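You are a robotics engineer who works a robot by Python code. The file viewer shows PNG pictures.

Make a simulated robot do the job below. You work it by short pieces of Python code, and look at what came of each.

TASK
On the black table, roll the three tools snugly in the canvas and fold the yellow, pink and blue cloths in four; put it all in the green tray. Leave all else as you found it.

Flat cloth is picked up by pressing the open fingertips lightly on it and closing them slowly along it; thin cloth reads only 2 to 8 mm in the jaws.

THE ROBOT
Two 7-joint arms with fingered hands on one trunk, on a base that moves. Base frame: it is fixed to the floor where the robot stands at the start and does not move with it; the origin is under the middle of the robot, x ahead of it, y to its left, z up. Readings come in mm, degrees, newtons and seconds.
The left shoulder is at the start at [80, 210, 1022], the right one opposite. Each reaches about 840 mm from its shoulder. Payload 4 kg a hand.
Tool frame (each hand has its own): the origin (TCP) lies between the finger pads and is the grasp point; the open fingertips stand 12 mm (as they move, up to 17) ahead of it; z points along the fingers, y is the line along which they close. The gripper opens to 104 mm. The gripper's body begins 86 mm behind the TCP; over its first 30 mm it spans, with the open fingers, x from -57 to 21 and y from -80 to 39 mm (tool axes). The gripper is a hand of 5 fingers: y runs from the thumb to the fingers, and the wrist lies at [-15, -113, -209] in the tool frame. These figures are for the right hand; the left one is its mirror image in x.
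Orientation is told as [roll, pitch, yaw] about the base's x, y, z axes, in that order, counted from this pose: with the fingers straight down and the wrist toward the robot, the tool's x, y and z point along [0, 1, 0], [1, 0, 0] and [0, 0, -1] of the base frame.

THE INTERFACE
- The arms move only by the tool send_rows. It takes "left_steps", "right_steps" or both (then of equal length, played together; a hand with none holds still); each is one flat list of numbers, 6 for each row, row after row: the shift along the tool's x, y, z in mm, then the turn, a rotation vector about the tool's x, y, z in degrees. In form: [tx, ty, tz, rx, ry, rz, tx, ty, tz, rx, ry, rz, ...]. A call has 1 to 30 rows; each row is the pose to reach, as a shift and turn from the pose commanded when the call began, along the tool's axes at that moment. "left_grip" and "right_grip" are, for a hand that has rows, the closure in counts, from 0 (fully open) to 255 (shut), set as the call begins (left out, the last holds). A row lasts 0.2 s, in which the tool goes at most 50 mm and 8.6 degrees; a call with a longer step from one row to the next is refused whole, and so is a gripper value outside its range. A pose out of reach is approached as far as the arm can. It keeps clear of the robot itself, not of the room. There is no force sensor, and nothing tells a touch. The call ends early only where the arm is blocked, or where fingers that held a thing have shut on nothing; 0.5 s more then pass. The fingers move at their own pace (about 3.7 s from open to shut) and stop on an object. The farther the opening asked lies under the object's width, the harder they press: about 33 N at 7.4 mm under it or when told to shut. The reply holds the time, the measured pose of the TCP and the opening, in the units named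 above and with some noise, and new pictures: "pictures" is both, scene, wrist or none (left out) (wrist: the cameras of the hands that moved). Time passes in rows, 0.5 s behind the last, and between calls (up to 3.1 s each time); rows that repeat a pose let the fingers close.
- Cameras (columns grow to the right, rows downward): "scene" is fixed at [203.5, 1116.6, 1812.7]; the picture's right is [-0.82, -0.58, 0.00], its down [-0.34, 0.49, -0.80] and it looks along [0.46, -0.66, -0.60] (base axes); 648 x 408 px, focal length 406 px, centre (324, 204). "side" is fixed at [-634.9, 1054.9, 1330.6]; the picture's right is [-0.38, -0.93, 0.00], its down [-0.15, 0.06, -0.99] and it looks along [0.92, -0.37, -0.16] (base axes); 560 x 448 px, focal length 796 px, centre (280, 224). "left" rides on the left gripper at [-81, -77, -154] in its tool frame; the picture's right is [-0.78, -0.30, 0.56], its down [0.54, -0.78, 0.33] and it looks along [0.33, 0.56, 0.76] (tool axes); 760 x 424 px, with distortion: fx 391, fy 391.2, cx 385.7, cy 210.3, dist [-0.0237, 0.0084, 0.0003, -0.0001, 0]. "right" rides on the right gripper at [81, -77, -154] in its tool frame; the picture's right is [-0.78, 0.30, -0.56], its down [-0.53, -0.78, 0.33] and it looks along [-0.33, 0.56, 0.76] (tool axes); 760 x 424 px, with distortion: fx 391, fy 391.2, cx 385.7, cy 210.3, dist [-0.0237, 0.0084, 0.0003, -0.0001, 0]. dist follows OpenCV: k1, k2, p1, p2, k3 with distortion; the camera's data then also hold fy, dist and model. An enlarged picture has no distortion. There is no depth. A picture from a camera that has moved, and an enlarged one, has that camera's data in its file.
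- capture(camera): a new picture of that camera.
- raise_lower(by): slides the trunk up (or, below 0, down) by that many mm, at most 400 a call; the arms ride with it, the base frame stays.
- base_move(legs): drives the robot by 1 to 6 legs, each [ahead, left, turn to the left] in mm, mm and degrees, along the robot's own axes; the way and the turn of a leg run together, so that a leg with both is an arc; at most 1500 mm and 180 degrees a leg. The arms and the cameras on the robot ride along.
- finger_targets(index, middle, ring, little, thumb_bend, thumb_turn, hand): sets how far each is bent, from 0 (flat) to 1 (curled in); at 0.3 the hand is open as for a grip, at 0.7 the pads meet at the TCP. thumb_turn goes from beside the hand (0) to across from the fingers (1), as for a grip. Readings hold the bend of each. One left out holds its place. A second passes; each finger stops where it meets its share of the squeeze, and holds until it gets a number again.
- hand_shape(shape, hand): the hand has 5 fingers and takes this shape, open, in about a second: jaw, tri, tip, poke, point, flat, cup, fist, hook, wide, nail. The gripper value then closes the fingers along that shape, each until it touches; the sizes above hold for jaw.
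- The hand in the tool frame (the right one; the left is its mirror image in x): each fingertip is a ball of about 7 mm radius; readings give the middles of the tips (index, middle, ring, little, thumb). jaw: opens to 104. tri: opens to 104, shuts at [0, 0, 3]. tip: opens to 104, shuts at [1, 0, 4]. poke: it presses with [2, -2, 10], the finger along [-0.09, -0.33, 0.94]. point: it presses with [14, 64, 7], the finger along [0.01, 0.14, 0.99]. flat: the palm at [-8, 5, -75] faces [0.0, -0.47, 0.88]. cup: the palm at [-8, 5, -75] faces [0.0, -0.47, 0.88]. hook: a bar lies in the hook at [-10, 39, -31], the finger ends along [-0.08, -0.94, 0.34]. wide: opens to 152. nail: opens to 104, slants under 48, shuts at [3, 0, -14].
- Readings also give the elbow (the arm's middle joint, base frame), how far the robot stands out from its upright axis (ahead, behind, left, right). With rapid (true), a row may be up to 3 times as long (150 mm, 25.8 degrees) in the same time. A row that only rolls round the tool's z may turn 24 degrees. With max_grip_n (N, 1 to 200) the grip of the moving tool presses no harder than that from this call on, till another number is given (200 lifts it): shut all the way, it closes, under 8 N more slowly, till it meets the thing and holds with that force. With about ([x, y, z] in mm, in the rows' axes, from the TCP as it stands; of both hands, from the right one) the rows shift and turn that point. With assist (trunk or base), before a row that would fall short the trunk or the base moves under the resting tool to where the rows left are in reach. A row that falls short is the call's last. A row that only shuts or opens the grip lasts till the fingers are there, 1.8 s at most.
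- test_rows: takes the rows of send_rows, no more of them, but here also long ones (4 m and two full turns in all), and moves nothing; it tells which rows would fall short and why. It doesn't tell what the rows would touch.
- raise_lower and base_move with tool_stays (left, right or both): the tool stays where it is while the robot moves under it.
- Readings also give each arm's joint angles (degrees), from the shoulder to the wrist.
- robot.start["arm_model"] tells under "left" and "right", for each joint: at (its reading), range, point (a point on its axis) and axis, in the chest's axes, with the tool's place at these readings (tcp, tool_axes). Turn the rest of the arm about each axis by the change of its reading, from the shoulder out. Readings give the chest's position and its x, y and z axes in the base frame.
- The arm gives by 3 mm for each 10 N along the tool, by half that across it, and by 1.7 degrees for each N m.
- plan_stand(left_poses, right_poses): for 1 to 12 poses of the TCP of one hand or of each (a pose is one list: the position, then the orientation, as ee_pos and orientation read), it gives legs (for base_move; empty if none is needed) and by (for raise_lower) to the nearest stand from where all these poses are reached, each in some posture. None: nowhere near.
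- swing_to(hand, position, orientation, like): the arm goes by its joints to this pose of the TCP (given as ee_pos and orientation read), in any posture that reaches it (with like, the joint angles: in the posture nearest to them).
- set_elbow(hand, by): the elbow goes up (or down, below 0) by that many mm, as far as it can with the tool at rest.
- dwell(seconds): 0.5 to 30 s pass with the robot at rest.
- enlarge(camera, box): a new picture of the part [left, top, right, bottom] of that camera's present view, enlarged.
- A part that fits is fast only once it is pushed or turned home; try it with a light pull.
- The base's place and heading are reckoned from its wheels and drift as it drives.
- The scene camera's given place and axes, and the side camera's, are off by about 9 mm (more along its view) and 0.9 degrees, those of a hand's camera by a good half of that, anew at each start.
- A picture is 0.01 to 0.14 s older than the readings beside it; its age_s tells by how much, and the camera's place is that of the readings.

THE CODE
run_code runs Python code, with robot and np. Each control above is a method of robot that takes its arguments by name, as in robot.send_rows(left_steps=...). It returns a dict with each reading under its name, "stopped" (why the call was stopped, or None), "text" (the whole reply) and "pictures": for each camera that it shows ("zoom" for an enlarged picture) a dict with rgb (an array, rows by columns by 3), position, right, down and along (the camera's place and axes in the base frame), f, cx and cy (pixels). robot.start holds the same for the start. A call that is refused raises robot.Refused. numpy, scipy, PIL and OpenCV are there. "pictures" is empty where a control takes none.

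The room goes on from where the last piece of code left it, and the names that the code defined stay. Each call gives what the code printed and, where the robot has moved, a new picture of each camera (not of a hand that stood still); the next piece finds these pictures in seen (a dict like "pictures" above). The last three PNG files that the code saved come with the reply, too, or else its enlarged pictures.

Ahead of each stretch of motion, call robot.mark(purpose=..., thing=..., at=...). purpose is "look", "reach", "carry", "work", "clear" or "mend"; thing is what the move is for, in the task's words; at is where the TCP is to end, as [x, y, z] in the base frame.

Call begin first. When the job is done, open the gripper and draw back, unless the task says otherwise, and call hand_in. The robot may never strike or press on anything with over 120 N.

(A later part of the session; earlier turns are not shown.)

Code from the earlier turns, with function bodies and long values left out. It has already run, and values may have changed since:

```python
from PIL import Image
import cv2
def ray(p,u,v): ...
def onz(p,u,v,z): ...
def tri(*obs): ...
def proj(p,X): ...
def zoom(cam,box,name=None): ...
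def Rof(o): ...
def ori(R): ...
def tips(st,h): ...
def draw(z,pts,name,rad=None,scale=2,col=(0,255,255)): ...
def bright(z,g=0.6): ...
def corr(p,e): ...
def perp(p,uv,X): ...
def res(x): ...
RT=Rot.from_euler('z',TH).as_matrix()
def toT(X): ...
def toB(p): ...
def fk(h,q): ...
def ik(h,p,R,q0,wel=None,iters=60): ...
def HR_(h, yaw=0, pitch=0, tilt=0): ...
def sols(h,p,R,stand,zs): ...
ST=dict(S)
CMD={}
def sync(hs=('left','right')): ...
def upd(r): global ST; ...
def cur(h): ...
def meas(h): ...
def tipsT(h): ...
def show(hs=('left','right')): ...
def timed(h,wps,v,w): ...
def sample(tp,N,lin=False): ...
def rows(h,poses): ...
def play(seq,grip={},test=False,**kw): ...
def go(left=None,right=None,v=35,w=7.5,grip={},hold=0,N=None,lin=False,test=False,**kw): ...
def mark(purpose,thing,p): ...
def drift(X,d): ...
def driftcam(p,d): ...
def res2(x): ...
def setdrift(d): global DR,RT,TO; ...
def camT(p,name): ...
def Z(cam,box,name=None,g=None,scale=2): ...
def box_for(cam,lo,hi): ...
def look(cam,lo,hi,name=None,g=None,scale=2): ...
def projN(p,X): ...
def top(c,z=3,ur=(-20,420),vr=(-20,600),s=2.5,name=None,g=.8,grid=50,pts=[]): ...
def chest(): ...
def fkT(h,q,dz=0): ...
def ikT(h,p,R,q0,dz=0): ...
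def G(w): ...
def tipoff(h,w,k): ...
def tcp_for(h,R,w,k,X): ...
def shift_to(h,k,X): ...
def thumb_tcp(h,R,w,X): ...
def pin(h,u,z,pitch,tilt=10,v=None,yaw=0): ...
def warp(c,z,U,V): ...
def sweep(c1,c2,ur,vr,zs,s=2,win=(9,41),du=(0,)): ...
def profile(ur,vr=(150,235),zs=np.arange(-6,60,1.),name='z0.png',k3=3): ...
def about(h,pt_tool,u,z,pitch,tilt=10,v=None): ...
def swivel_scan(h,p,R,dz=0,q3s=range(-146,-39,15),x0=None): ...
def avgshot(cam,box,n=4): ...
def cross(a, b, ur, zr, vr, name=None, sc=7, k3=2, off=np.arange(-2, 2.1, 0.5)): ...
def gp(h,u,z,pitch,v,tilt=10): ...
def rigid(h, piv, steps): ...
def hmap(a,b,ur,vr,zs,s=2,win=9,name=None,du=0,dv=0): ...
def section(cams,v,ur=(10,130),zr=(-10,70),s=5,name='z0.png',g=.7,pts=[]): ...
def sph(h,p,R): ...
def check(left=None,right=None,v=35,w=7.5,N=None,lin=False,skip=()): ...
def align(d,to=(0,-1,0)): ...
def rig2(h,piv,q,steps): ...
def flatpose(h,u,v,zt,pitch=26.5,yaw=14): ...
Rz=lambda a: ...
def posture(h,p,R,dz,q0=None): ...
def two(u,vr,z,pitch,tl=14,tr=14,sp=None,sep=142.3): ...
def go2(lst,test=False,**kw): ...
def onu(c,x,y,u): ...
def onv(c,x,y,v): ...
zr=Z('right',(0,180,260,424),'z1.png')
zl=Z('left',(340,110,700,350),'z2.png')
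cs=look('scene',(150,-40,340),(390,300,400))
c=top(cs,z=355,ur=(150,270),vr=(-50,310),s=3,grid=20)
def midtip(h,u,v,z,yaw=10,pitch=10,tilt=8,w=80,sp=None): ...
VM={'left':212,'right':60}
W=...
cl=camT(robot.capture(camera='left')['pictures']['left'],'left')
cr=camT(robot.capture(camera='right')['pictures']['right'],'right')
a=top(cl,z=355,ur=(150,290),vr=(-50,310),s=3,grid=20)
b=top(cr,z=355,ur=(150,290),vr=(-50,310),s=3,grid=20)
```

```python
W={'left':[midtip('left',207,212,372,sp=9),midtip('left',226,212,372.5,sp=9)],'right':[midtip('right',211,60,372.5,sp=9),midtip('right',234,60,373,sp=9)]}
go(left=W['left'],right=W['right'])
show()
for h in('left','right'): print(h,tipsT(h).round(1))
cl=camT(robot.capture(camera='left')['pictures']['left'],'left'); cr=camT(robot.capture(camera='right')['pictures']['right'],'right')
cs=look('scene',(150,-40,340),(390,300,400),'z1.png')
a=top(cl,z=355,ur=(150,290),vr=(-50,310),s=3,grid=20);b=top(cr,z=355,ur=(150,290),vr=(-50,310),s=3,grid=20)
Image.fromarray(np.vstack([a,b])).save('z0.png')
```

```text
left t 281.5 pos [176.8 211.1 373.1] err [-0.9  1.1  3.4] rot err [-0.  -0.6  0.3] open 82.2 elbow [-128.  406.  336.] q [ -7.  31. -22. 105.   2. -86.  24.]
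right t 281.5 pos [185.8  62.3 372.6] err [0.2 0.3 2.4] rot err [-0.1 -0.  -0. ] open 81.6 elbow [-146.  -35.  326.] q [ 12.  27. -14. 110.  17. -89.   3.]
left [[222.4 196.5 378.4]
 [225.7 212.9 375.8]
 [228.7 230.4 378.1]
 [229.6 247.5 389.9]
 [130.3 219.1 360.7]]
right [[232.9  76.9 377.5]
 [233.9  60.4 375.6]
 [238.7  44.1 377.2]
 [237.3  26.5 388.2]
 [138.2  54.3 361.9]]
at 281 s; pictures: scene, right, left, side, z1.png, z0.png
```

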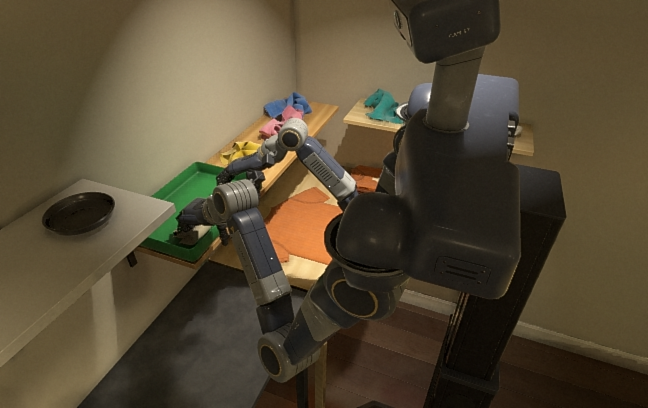

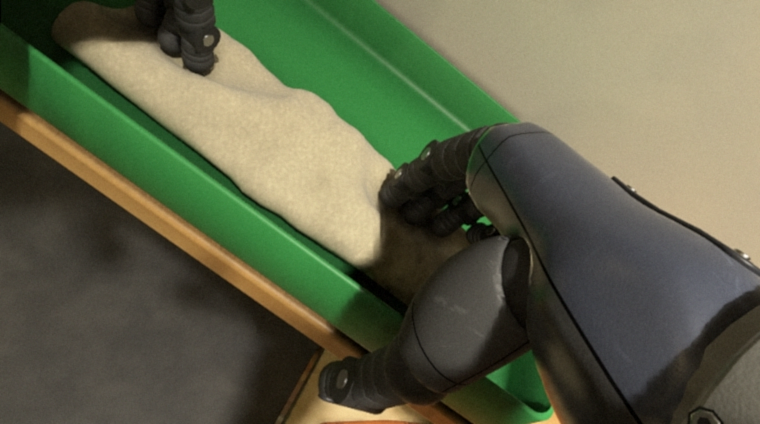

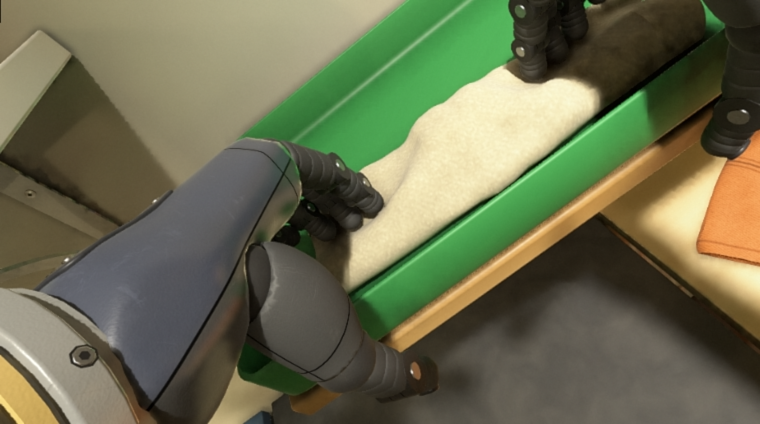

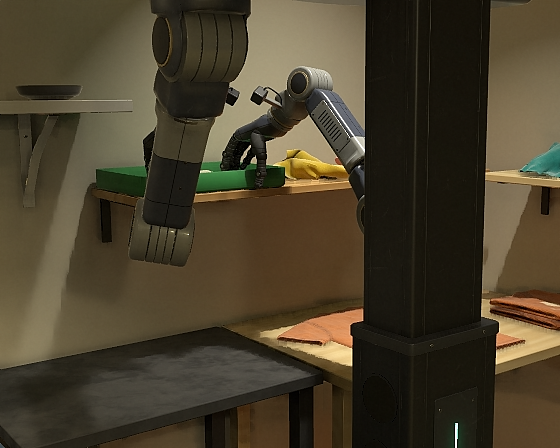

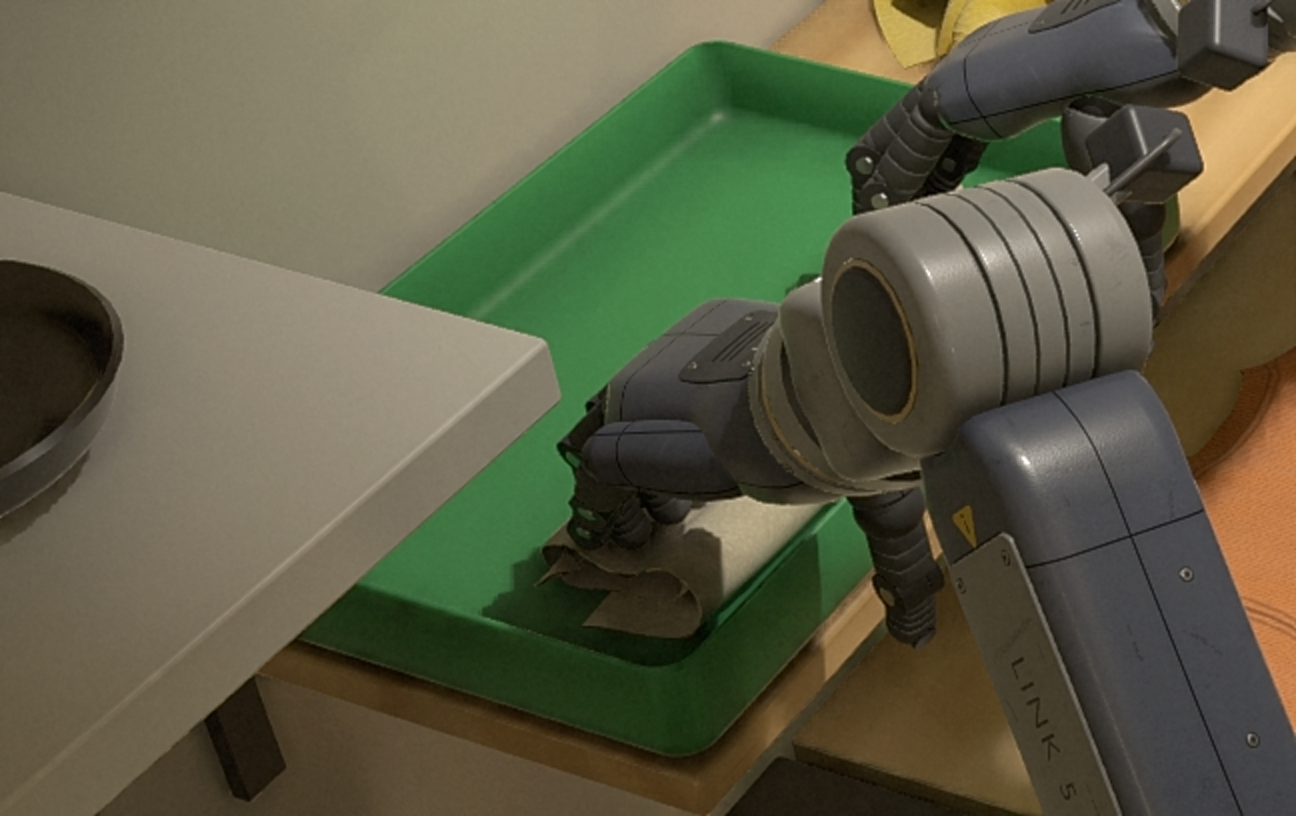

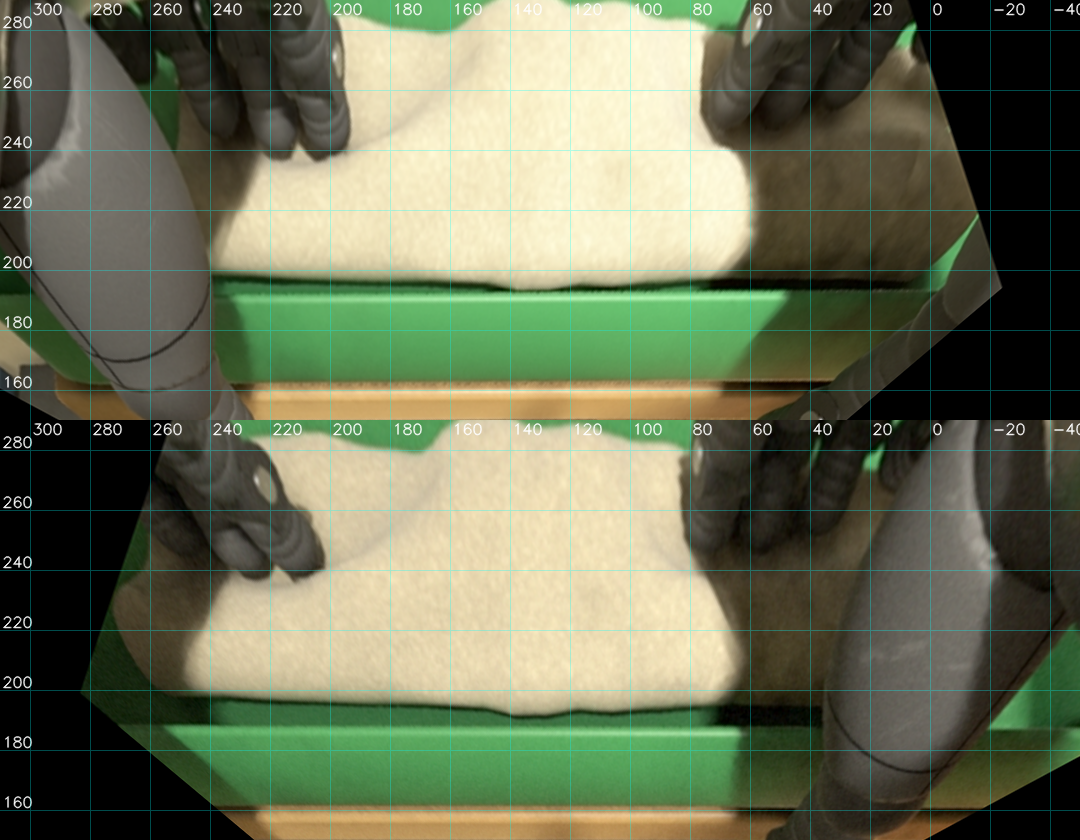

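```python
W={'left':[midtip('left',225,212,392,sp=12),midtip('left',228,205,430,sp=22),midtip('left',225,175,462,4,10,10,sp=25)],
   'right':[midtip('right',233,60,392,sp=12),midtip('right',238,52,432,sp=22),(np.array([225.,-25,468]),HR_('right',0,8,10),40),(np.array([235.,-130,475]),HR_('right',-12,8,8),45)]}
check(left=W['left'],right=W['right'],skip=('tray',))
mark('reach','yellow cloth',W['right'][-1][0])
go(left=W['left'],right=W['right'])
show()
cl=camT(robot.capture(camera='left')['pictures']['left'],'left'); cr=camT(robot.capture(camera='right')['pictures']['right'],'right')
cs=look('scene',(150,-40,340),(390,300,400),'z1.png')
cd=look('side',(170,-30,340),(330,300,420))
a=top(cl,z=366,ur=(150,290),vr=(-50,310),s=3,grid=20);b=top(cr,z=366,ur=(150,290),vr=(-50,310),s=3,grid=20)
Image.fromarray(np.vstack([a,b])).save('z0.png');print(cl['position'],cr['position'])
section([cl,cr,cs,cd],130,ur=(160,280),zr=(345,405),s=5,name='z2.png')
```

```text
rows 9 {'hands': (21, 0, (0, 0)), 'l shelf': (25, 0, 12), 'l upper': (32, 3, 6), 'r shelf': (29, 0, 12)}
left t 284.5 pos [176.8 167.8 461. ] err [-0.3 -0.4  1.4] rot err [ 0.2 -0.1  0.3] open 82.4 elbow [-61. 364. 389.] q [ -16.   48.  -21.  101.   -1. -101.   35.]
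right t 284.5 pos [ 236.2 -130.1  476.7] err [ 1.2 -0.1  1.7] rot err [-0.4  0.1  0. ] open 81.2 elbow [ -59. -104.  405.] q [  26.   53.   -5.   94.   16. -101.    4.]
[ 63.9 119.7 615.7] [151.1 -55.5 626.1]
at 285 s; pictures: scene, right, left, side, z1.png, z0.png, z2.png
```

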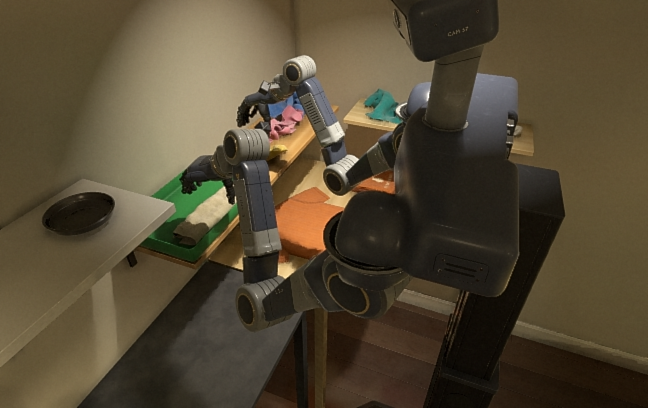

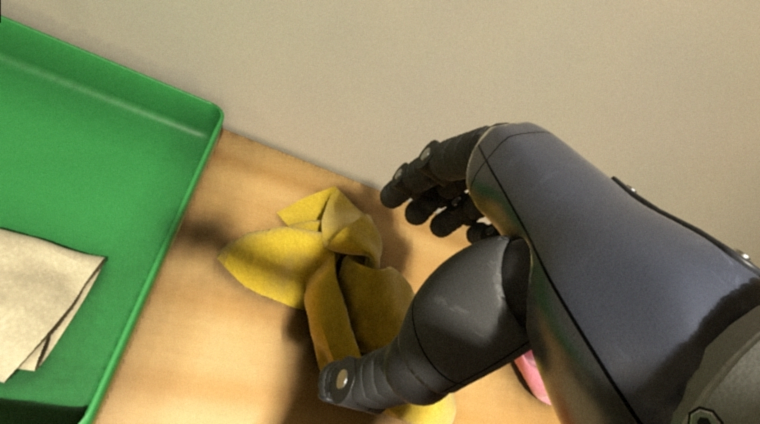

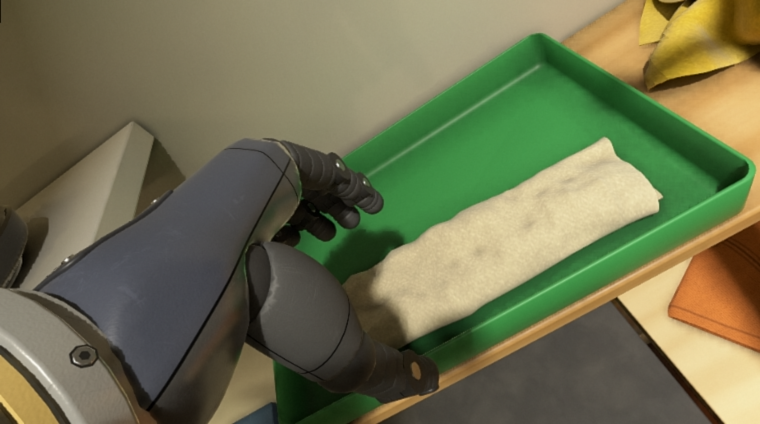

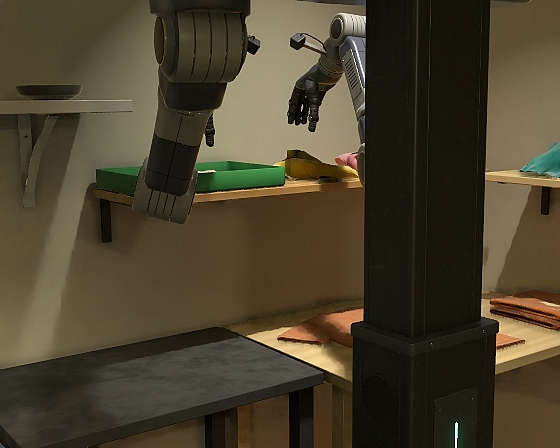

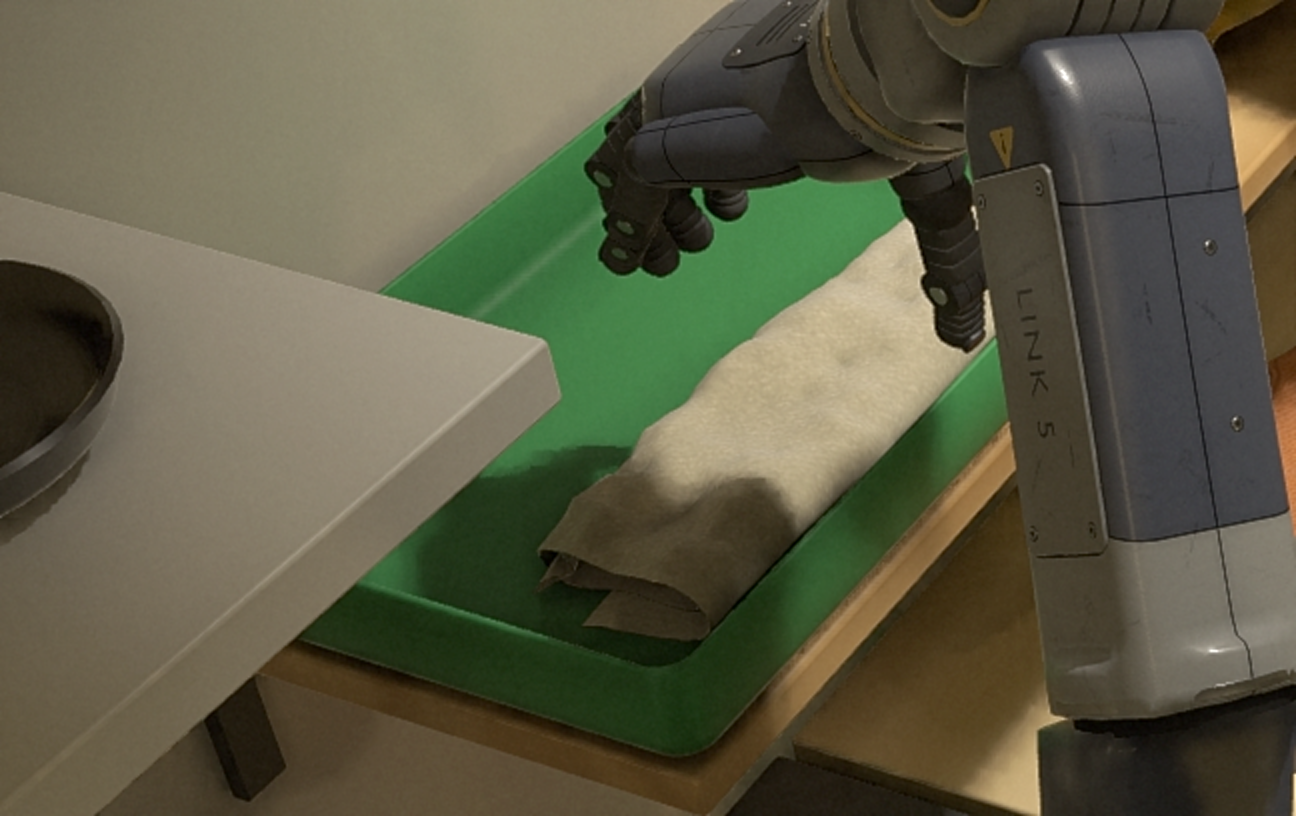

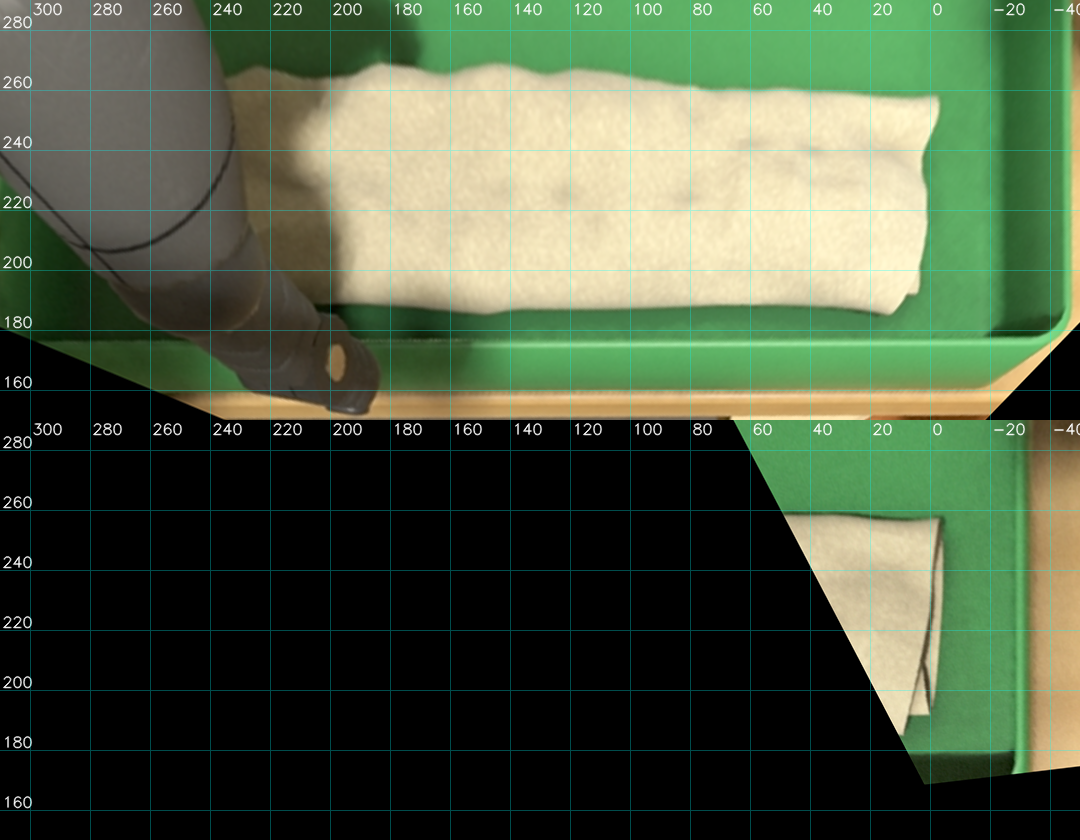

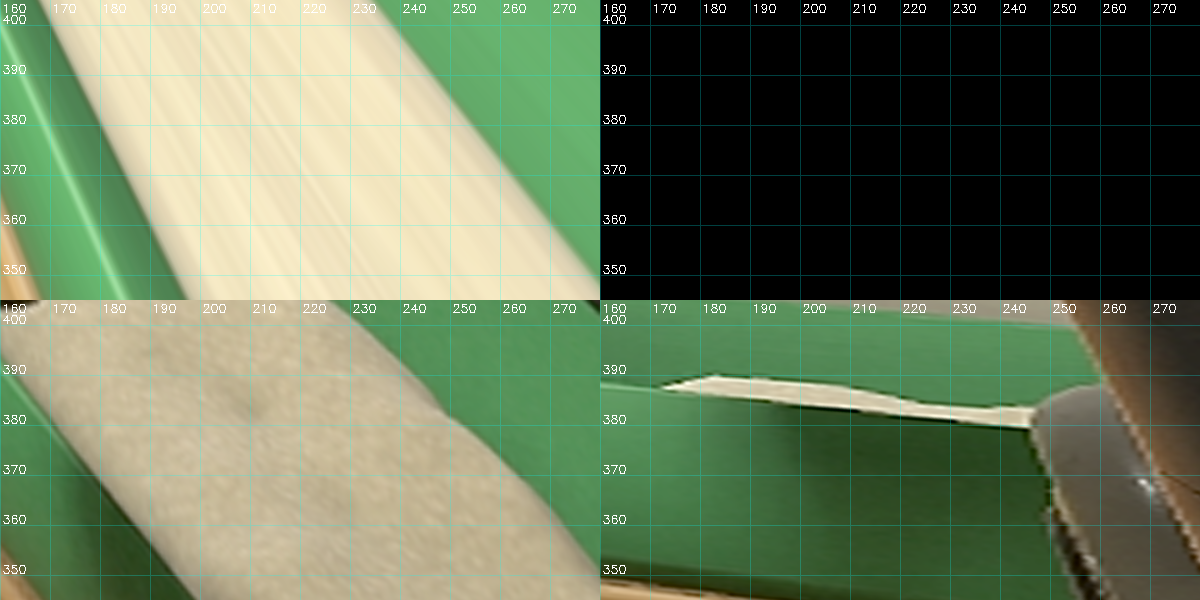

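```python
def tool_pt(h,c,x,y,xt):
    p,R=meas(h);o,d=ray(c,x,y);o=R.T@(o-p);d=R.T@d;return o+d*(xt-o[0])/d[0]
print('tips',ST['left_fingertips'])
print('IP outer disc (scene)',tool_pt('left',cs,938/2,296/2,9).round(1),' inner disc (own cam)',tool_pt('left',cl,418,370,-9).round(1))
print('thumb tip scene',tool_pt('left',cs,960/2,330/2,0).round(1))
# silhouette of the left thumb and fingers on the tool's mid plane, from the scene camera
zz=look('scene',meas('left')[0]+[-90,-30,-30],meas('left')[0]+[80,50,110])
p,R=meas('left');s=6
Y,Zt=np.meshgrid(np.arange(-95,80,1/s),np.arange(-100,20,1/s))
X=p+np.stack([np.zeros_like(Y),Y,Zt],-1)@R.T
x,y=projN(zz,X);im=cv2.remap(bright(zz,.6)['rgb'],(x-.5).astype(np.float32),(y-.5).astype(np.float32),cv2.INTER_CUBIC)
for yy in range(-90,80,10):
    cv2.line(im,(int((yy+95)*s),0),(int((yy+95)*s),im.shape[0]),(0,255,255),1);cv2.putText(im,str(yy),(int((yy+95)*s)+2,12),0,.4,(255,255,255),1)
for z_ in range(-90,20,10):
    cv2.line(im,(0,int((z_+100)*s)),(im.shape[1],int((z_+100)*s)),(0,255,255),1);cv2.putText(im,str(z_),(2,int((z_+100)*s)-2),0,.4,(255,255,255),1)
Image.fromarray(im).save('z0.png')
```

```text
tips [[-6.2, 47.6, 4.4], [10.8, 47.6, 4.7], [28.0, 48.0, 0.0], [43.2, 48.2, -14.1], [0.5, -48.7, 3.5]]
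IP outer disc (scene) [  9.  -49.8 -20.8]  inner disc (own cam) [ -9.  -48.6 -15.4]
thumb tip scene [  0.  -49.4   5.1]
at 285 s; pictures: z0.png
```

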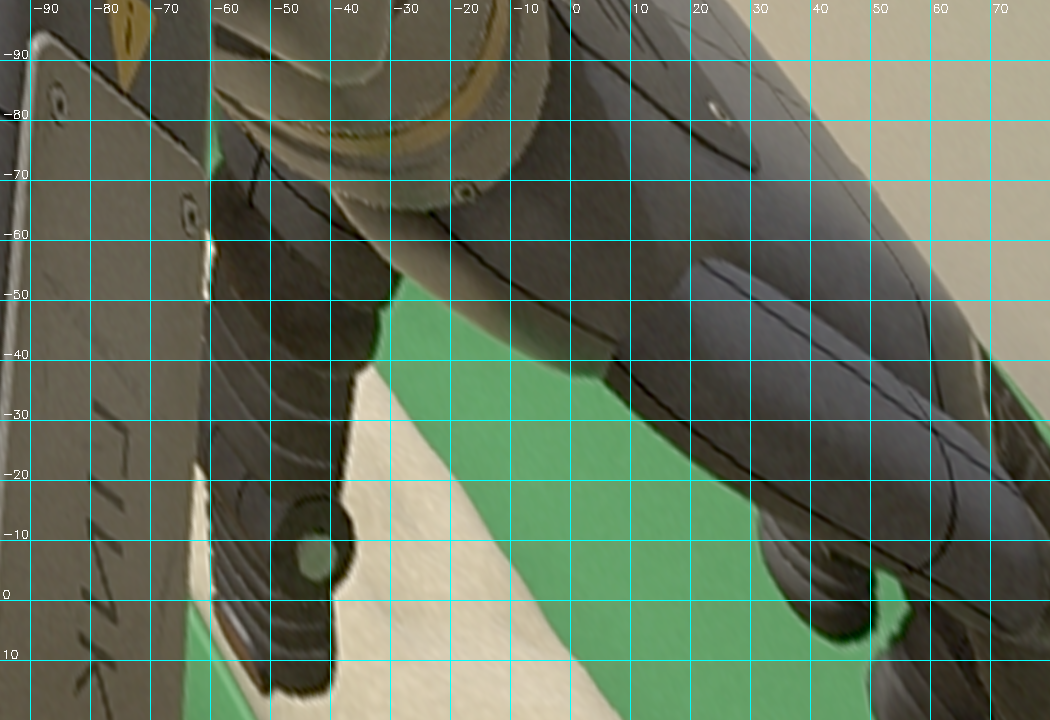

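```python
def P_(h,u,v,z,yaw,pitch,tilt,sp=None):
    r=(np.array([u,v,z],float),HR_(h,yaw,pitch,tilt));return r if sp is None else r+(sp,)
W1={'left':[P_('left',222,173,430,8,3,10,25),P_('left',227,173,395,8,1,10,16),P_('left',227,173,368,8,1,10,10)],
    'right':[P_('right',228,-20,455,2,4,10,40),P_('right',227,34,420,8,1,10,25),P_('right',227,36,395,8,1,10,16),P_('right',227,36,368,8,1,10,10)]}
check(left=W1['left'],right=W1['right'],skip=('tray','shelf'))
go(left=W1['left'],right=W1['right'],test=True)
saved=dict(CMD)
for h in W1: CMD[h]=(toB(W1[h][-1][0]),RT@W1[h][-1][1])
W2={'left':[P_('left',227,200,382,5,1,7),P_('left',227,226,368,2,1,5)],'right':[P_('right',227,66,382,11,2,14),P_('right',227,98,369,13,3,17)]}
check(left=W2['left'],right=W2['right'],skip=('tray','shelf'))
CMD.update(saved)
for h,x in(('left',W1['left'][-1]),('right',W1['right'][-1]),('left',W2['left'][-1]),('right',W2['right'][-1])):
    s=1 if h=='right' else -1
    print(h,(x[0]+np.array([[6*s,44.5,4],[-11*s,44.5,4.5],[-28*s,45,0],[-43*s,46,-13],[0,-46,3.3],[0,-47,-18]])@x[1].T).round(0).tolist())
```

```text
rows 10 {'hands': (6, 7, (0, 0)), 'l upper': (42, 6, 4)}
every row is in reach
left fingertips at the last pose, as now bent (base frame): [[947.0, 626.0, 1167.0], [945.0, 643.0, 1165.0], [944.0, 661.0, 1166.0], [942.0, 678.0, 1177.0], [850.0, 623.0, 1166.0]]
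right fingertips at the last pose, as now bent (base frame): [[975.0, 519.0, 1167.0], [980.0, 503.0, 1164.0], [987.0, 488.0, 1165.0], [991.0, 471.0, 1177.0], [887.0, 478.0, 1165.0]]
rows 2 {'hands': (5, 1, (0, 0)), 'l upper': (12, 1, 4)}
left [[270.0, 160.0, 366.0], [273.0, 177.0, 362.0], [275.0, 194.0, 364.0], [279.0, 211.0, 374.0], [181.0, 179.0, 364.0], [181.0, 183.0, 385.0]]
right [[270.0, 49.0, 366.0], [273.0, 32.0, 362.0], [275.0, 15.0, 364.0], [279.0, -2.0, 374.0], [181.0, 30.0, 364.0], [181.0, 26.0, 385.0]]
left [[271.0, 218.0, 365.0], [272.0, 235.0, 363.0], [273.0, 252.0, 366.0], [274.0, 268.0, 378.0], [181.0, 227.0, 364.0], [180.0, 229.0, 385.0]]
right [[269.0, 115.0, 369.0], [273.0, 99.0, 364.0], [277.0, 82.0, 363.0], [282.0, 65.0, 371.0], [182.0, 89.0, 363.0], [182.0, 82.0, 384.0]]
at 285 s; pictures: scene, side
```

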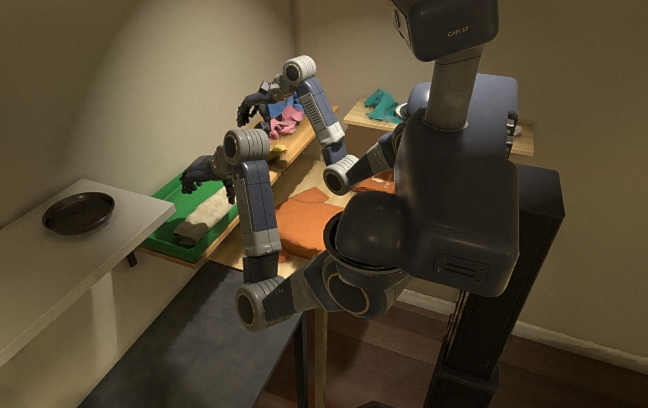

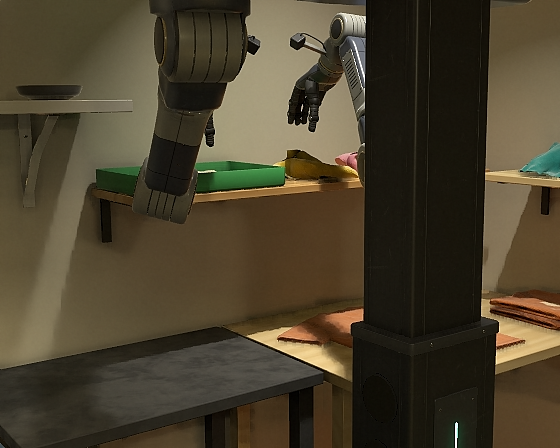

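```python
mark('work','canvas roll',W1['right'][-1][0])
go(left=W1['left'],right=W1['right'],grip={'left':G(75),'right':G(75)},max_grip_n=25)
show()
C={h:[(W1[h][-1][0]+[-5,0,0],W1[h][-1][1])] for h in W1}
go(left=C['left'],right=C['right'],N=7,grip={'left':G(30),'right':G(30)},max_grip_n=14)
show()
for h in('left','right'): print(h,tipsT(h).round(1))
cl=camT(robot.capture(camera='left')['pictures']['left'],'left'); cr=camT(robot.capture(camera='right')['pictures']['right'],'right')
cs=look('scene',(150,-40,340),(390,300,400),'z1.png')
a=top(cl,z=366,ur=(150,290),vr=(-50,310),s=3,grid=20);b=top(cr,z=366,ur=(150,290),vr=(-50,310),s=3,grid=20)
Image.fromarray(np.vstack([a,b])).save('z0.png');print(cl['position'],cr['position'])
```

```text
left t 287.0 pos [226.7 173.6 368.8] err [-0.3  0.6  0.8] rot err [ 0.3 -0.2  0.3] open 77.6 elbow [-70. 380. 378.] q [-12.  45. -20.  84.   7. -88.  28.]
right t 287.0 pos [228.   35.9 369.4] err [ 1.  -0.1  1.4] rot err [-0.2 -0.  -0. ] open 77.0 elbow [-93. -46. 357.] q [ 12.  39. -11.  94.  20. -94.   3.]
left t 289.7 pos [222.9 174.3 373.2] err [0.9 1.3 5.2] rot err [ 0.1 -0.5  0.3] open 33.6 elbow [-70. 380. 378.] q [-12.  45. -20.  85.   7. -89.  28.]
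right t 289.7 pos [223.3  35.7 370.7] err [ 1.3 -0.3  2.7] rot err [-0.2 -0.  -0. ] open 17.2 elbow [-95. -45. 356.] q [ 12.  39. -11.  95.  20. -95.   3.]
left [[244.1 165.7 371.4]
 [246.1 181.4 367.4]
 [244.4 197.2 368.8]
 [245.3 215.8 377.8]
 [192.5 177.3 369.3]]
right [[235.9  44.3 368.4]
 [239.   28.3 365.2]
 [234.9  10.2 366.4]
 [239.4  -5.9 375.3]
 [203.   31.1 367.1]]
[131.3 130.7 542.6] [137.2  73.4 532.9]
at 290 s; pictures: scene, right, left, side, z1.png, z0.png
```

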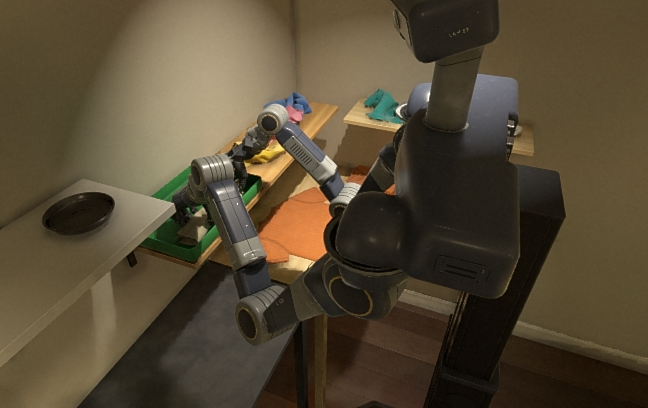

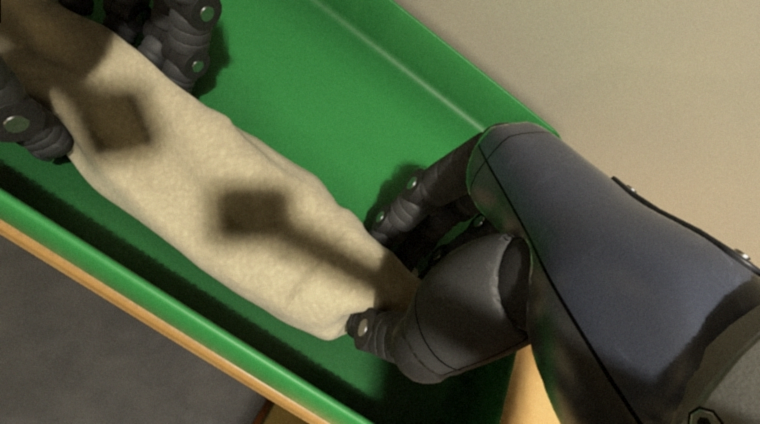

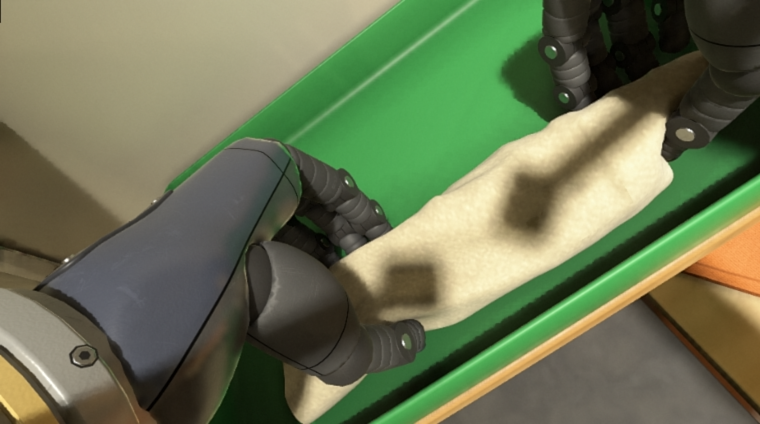

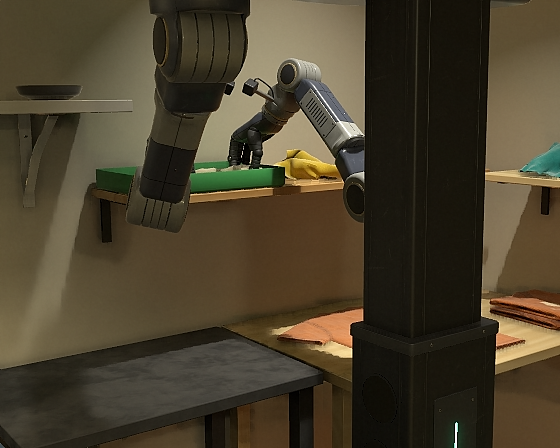

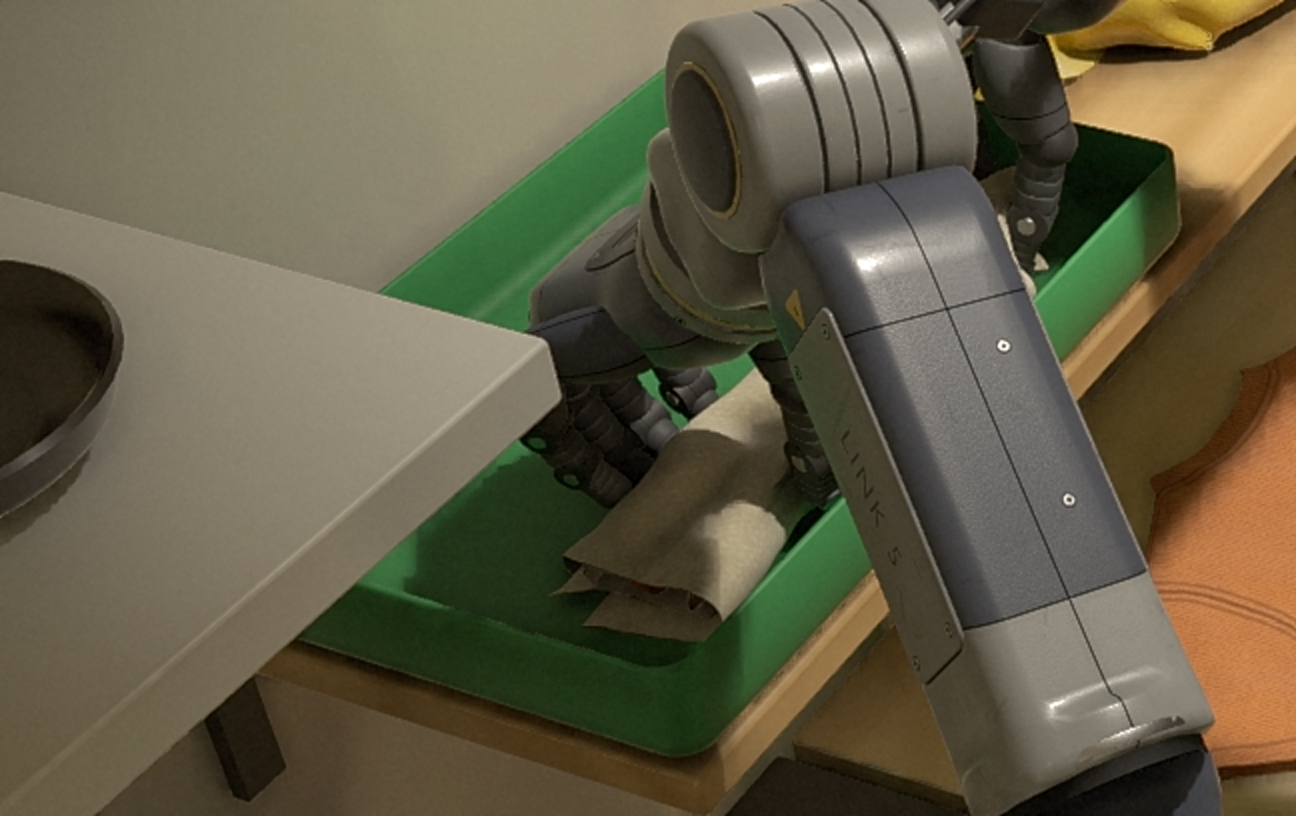

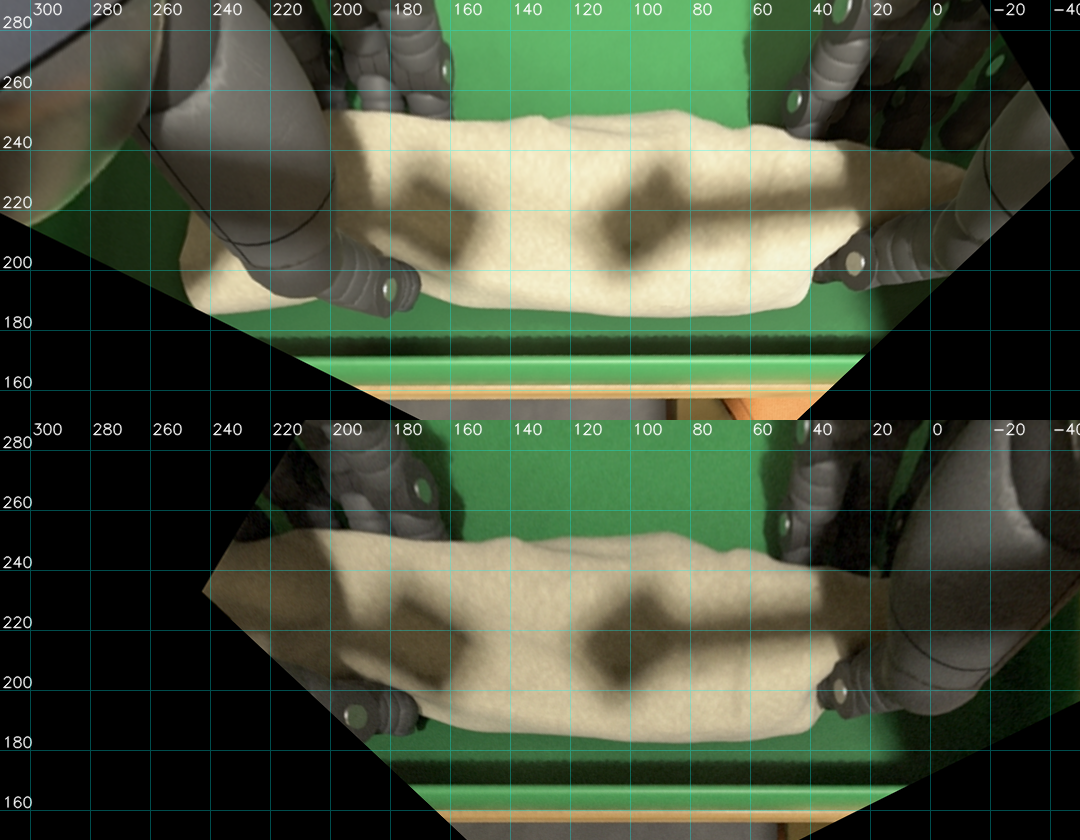

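```python
O={h:[(W1[h][-1][0]+[-2,0,1],W1[h][-1][1],1.0),(W1[h][-1][0]+[0,0,8],W1[h][-1][1],2.5)] for h in W1}
W2={'left':[P_('left',226,185,388,6,1,8,9),P_('left',226,214,388,3,1,6,14),P_('left',226,226,369,2,1,5,10)],
    'right':[P_('right',226,48,388,10,2,12,9),P_('right',226,86,388,12,3,16,14),P_('right',226,100,370,13,3,17.5,10)]}
check(left=O['left']+W2['left'],right=O['right']+W2['right'],skip=('tray','shelf'))
go(left=O['left'],right=O['right'],N=8,grip={'left':G(78),'right':G(78)},max_grip_n=25)
print(ST['left_opening'],ST['right_opening'])
go(left=W2['left'],right=W2['right'])
show()
C={h:[(W2[h][-1][0]+[-2,0,0],W2[h][-1][1])] for h in W2}
go(left=C['left'],right=C['right'],N=8,grip={'left':G(36),'right':G(36)},max_grip_n=14)
show()
for h in('left','right'): print(h,tipsT(h).round(1))
cl=camT(robot.capture(camera='left')['pictures']['left'],'left'); cr=camT(robot.capture(camera='right')['pictures']['right'],'right')
cs=look('scene',(150,-40,340),(390,300,400),'z1.png')
a=top(cl,z=366,ur=(150,290),vr=(-50,310),s=3,grid=20);b=top(cr,z=366,ur=(150,290),vr=(-50,310),s=3,grid=20)
Image.fromarray(np.vstack([a,b])).save('z0.png');print(cl['position'],cr['position'])
```

```text
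rows 13 {'hands': (4, 8, (0, 0)), 'l upper': (13, 12, 4)}
78.0 80.4
left t 295.2 pos [225.3 226.5 370.4] err [-0.7  0.5  1.4] rot err [-0.1 -0.2  0.1] open 78.0 elbow [-74. 394. 372.] q [ -8.  44. -20.  89.   2. -93.  28.]
right t 295.2 pos [227.6 100.  370.6] err [1.6 0.  0.6] rot err [-0.2  0.2 -0.1] open 80.4 elbow [-94. -29. 354.] q [  7.  38. -10.  92.  26. -90.   6.]
left t 298.1 pos [223.7 226.6 373.7] err [-0.3  0.6  4.7] rot err [-0.2 -0.3  0.1] open 30.0 elbow [-73. 394. 373.] q [ -8.  44. -20.  89.   2. -94.  28.]
right t 298.1 pos [225.4 100.2 373.5] err [1.4 0.2 3.5] rot err [-0.2  0.1 -0.2] open 35.6 elbow [-94. -29. 354.] q [  7.  38. -10.  93.  26. -90.   6.]
left [[244.9 219.5 370.3]
 [245.2 236.2 369.3]
 [240.5 252.6 371.6]
 [241.7 268.6 382.1]
 [200.2 226.3 370.6]]
right [[247.7 112.6 371.7]
 [249.3  95.4 368.6]
 [248.5  79.7 366.3]
 [252.3  61.1 373.1]
 [195.   96.  369.9]]
[137.2 160.4 538.5] [135.6 108.  537.9]
at 298 s; pictures: scene, right, left, side, z1.png, z0.png
```

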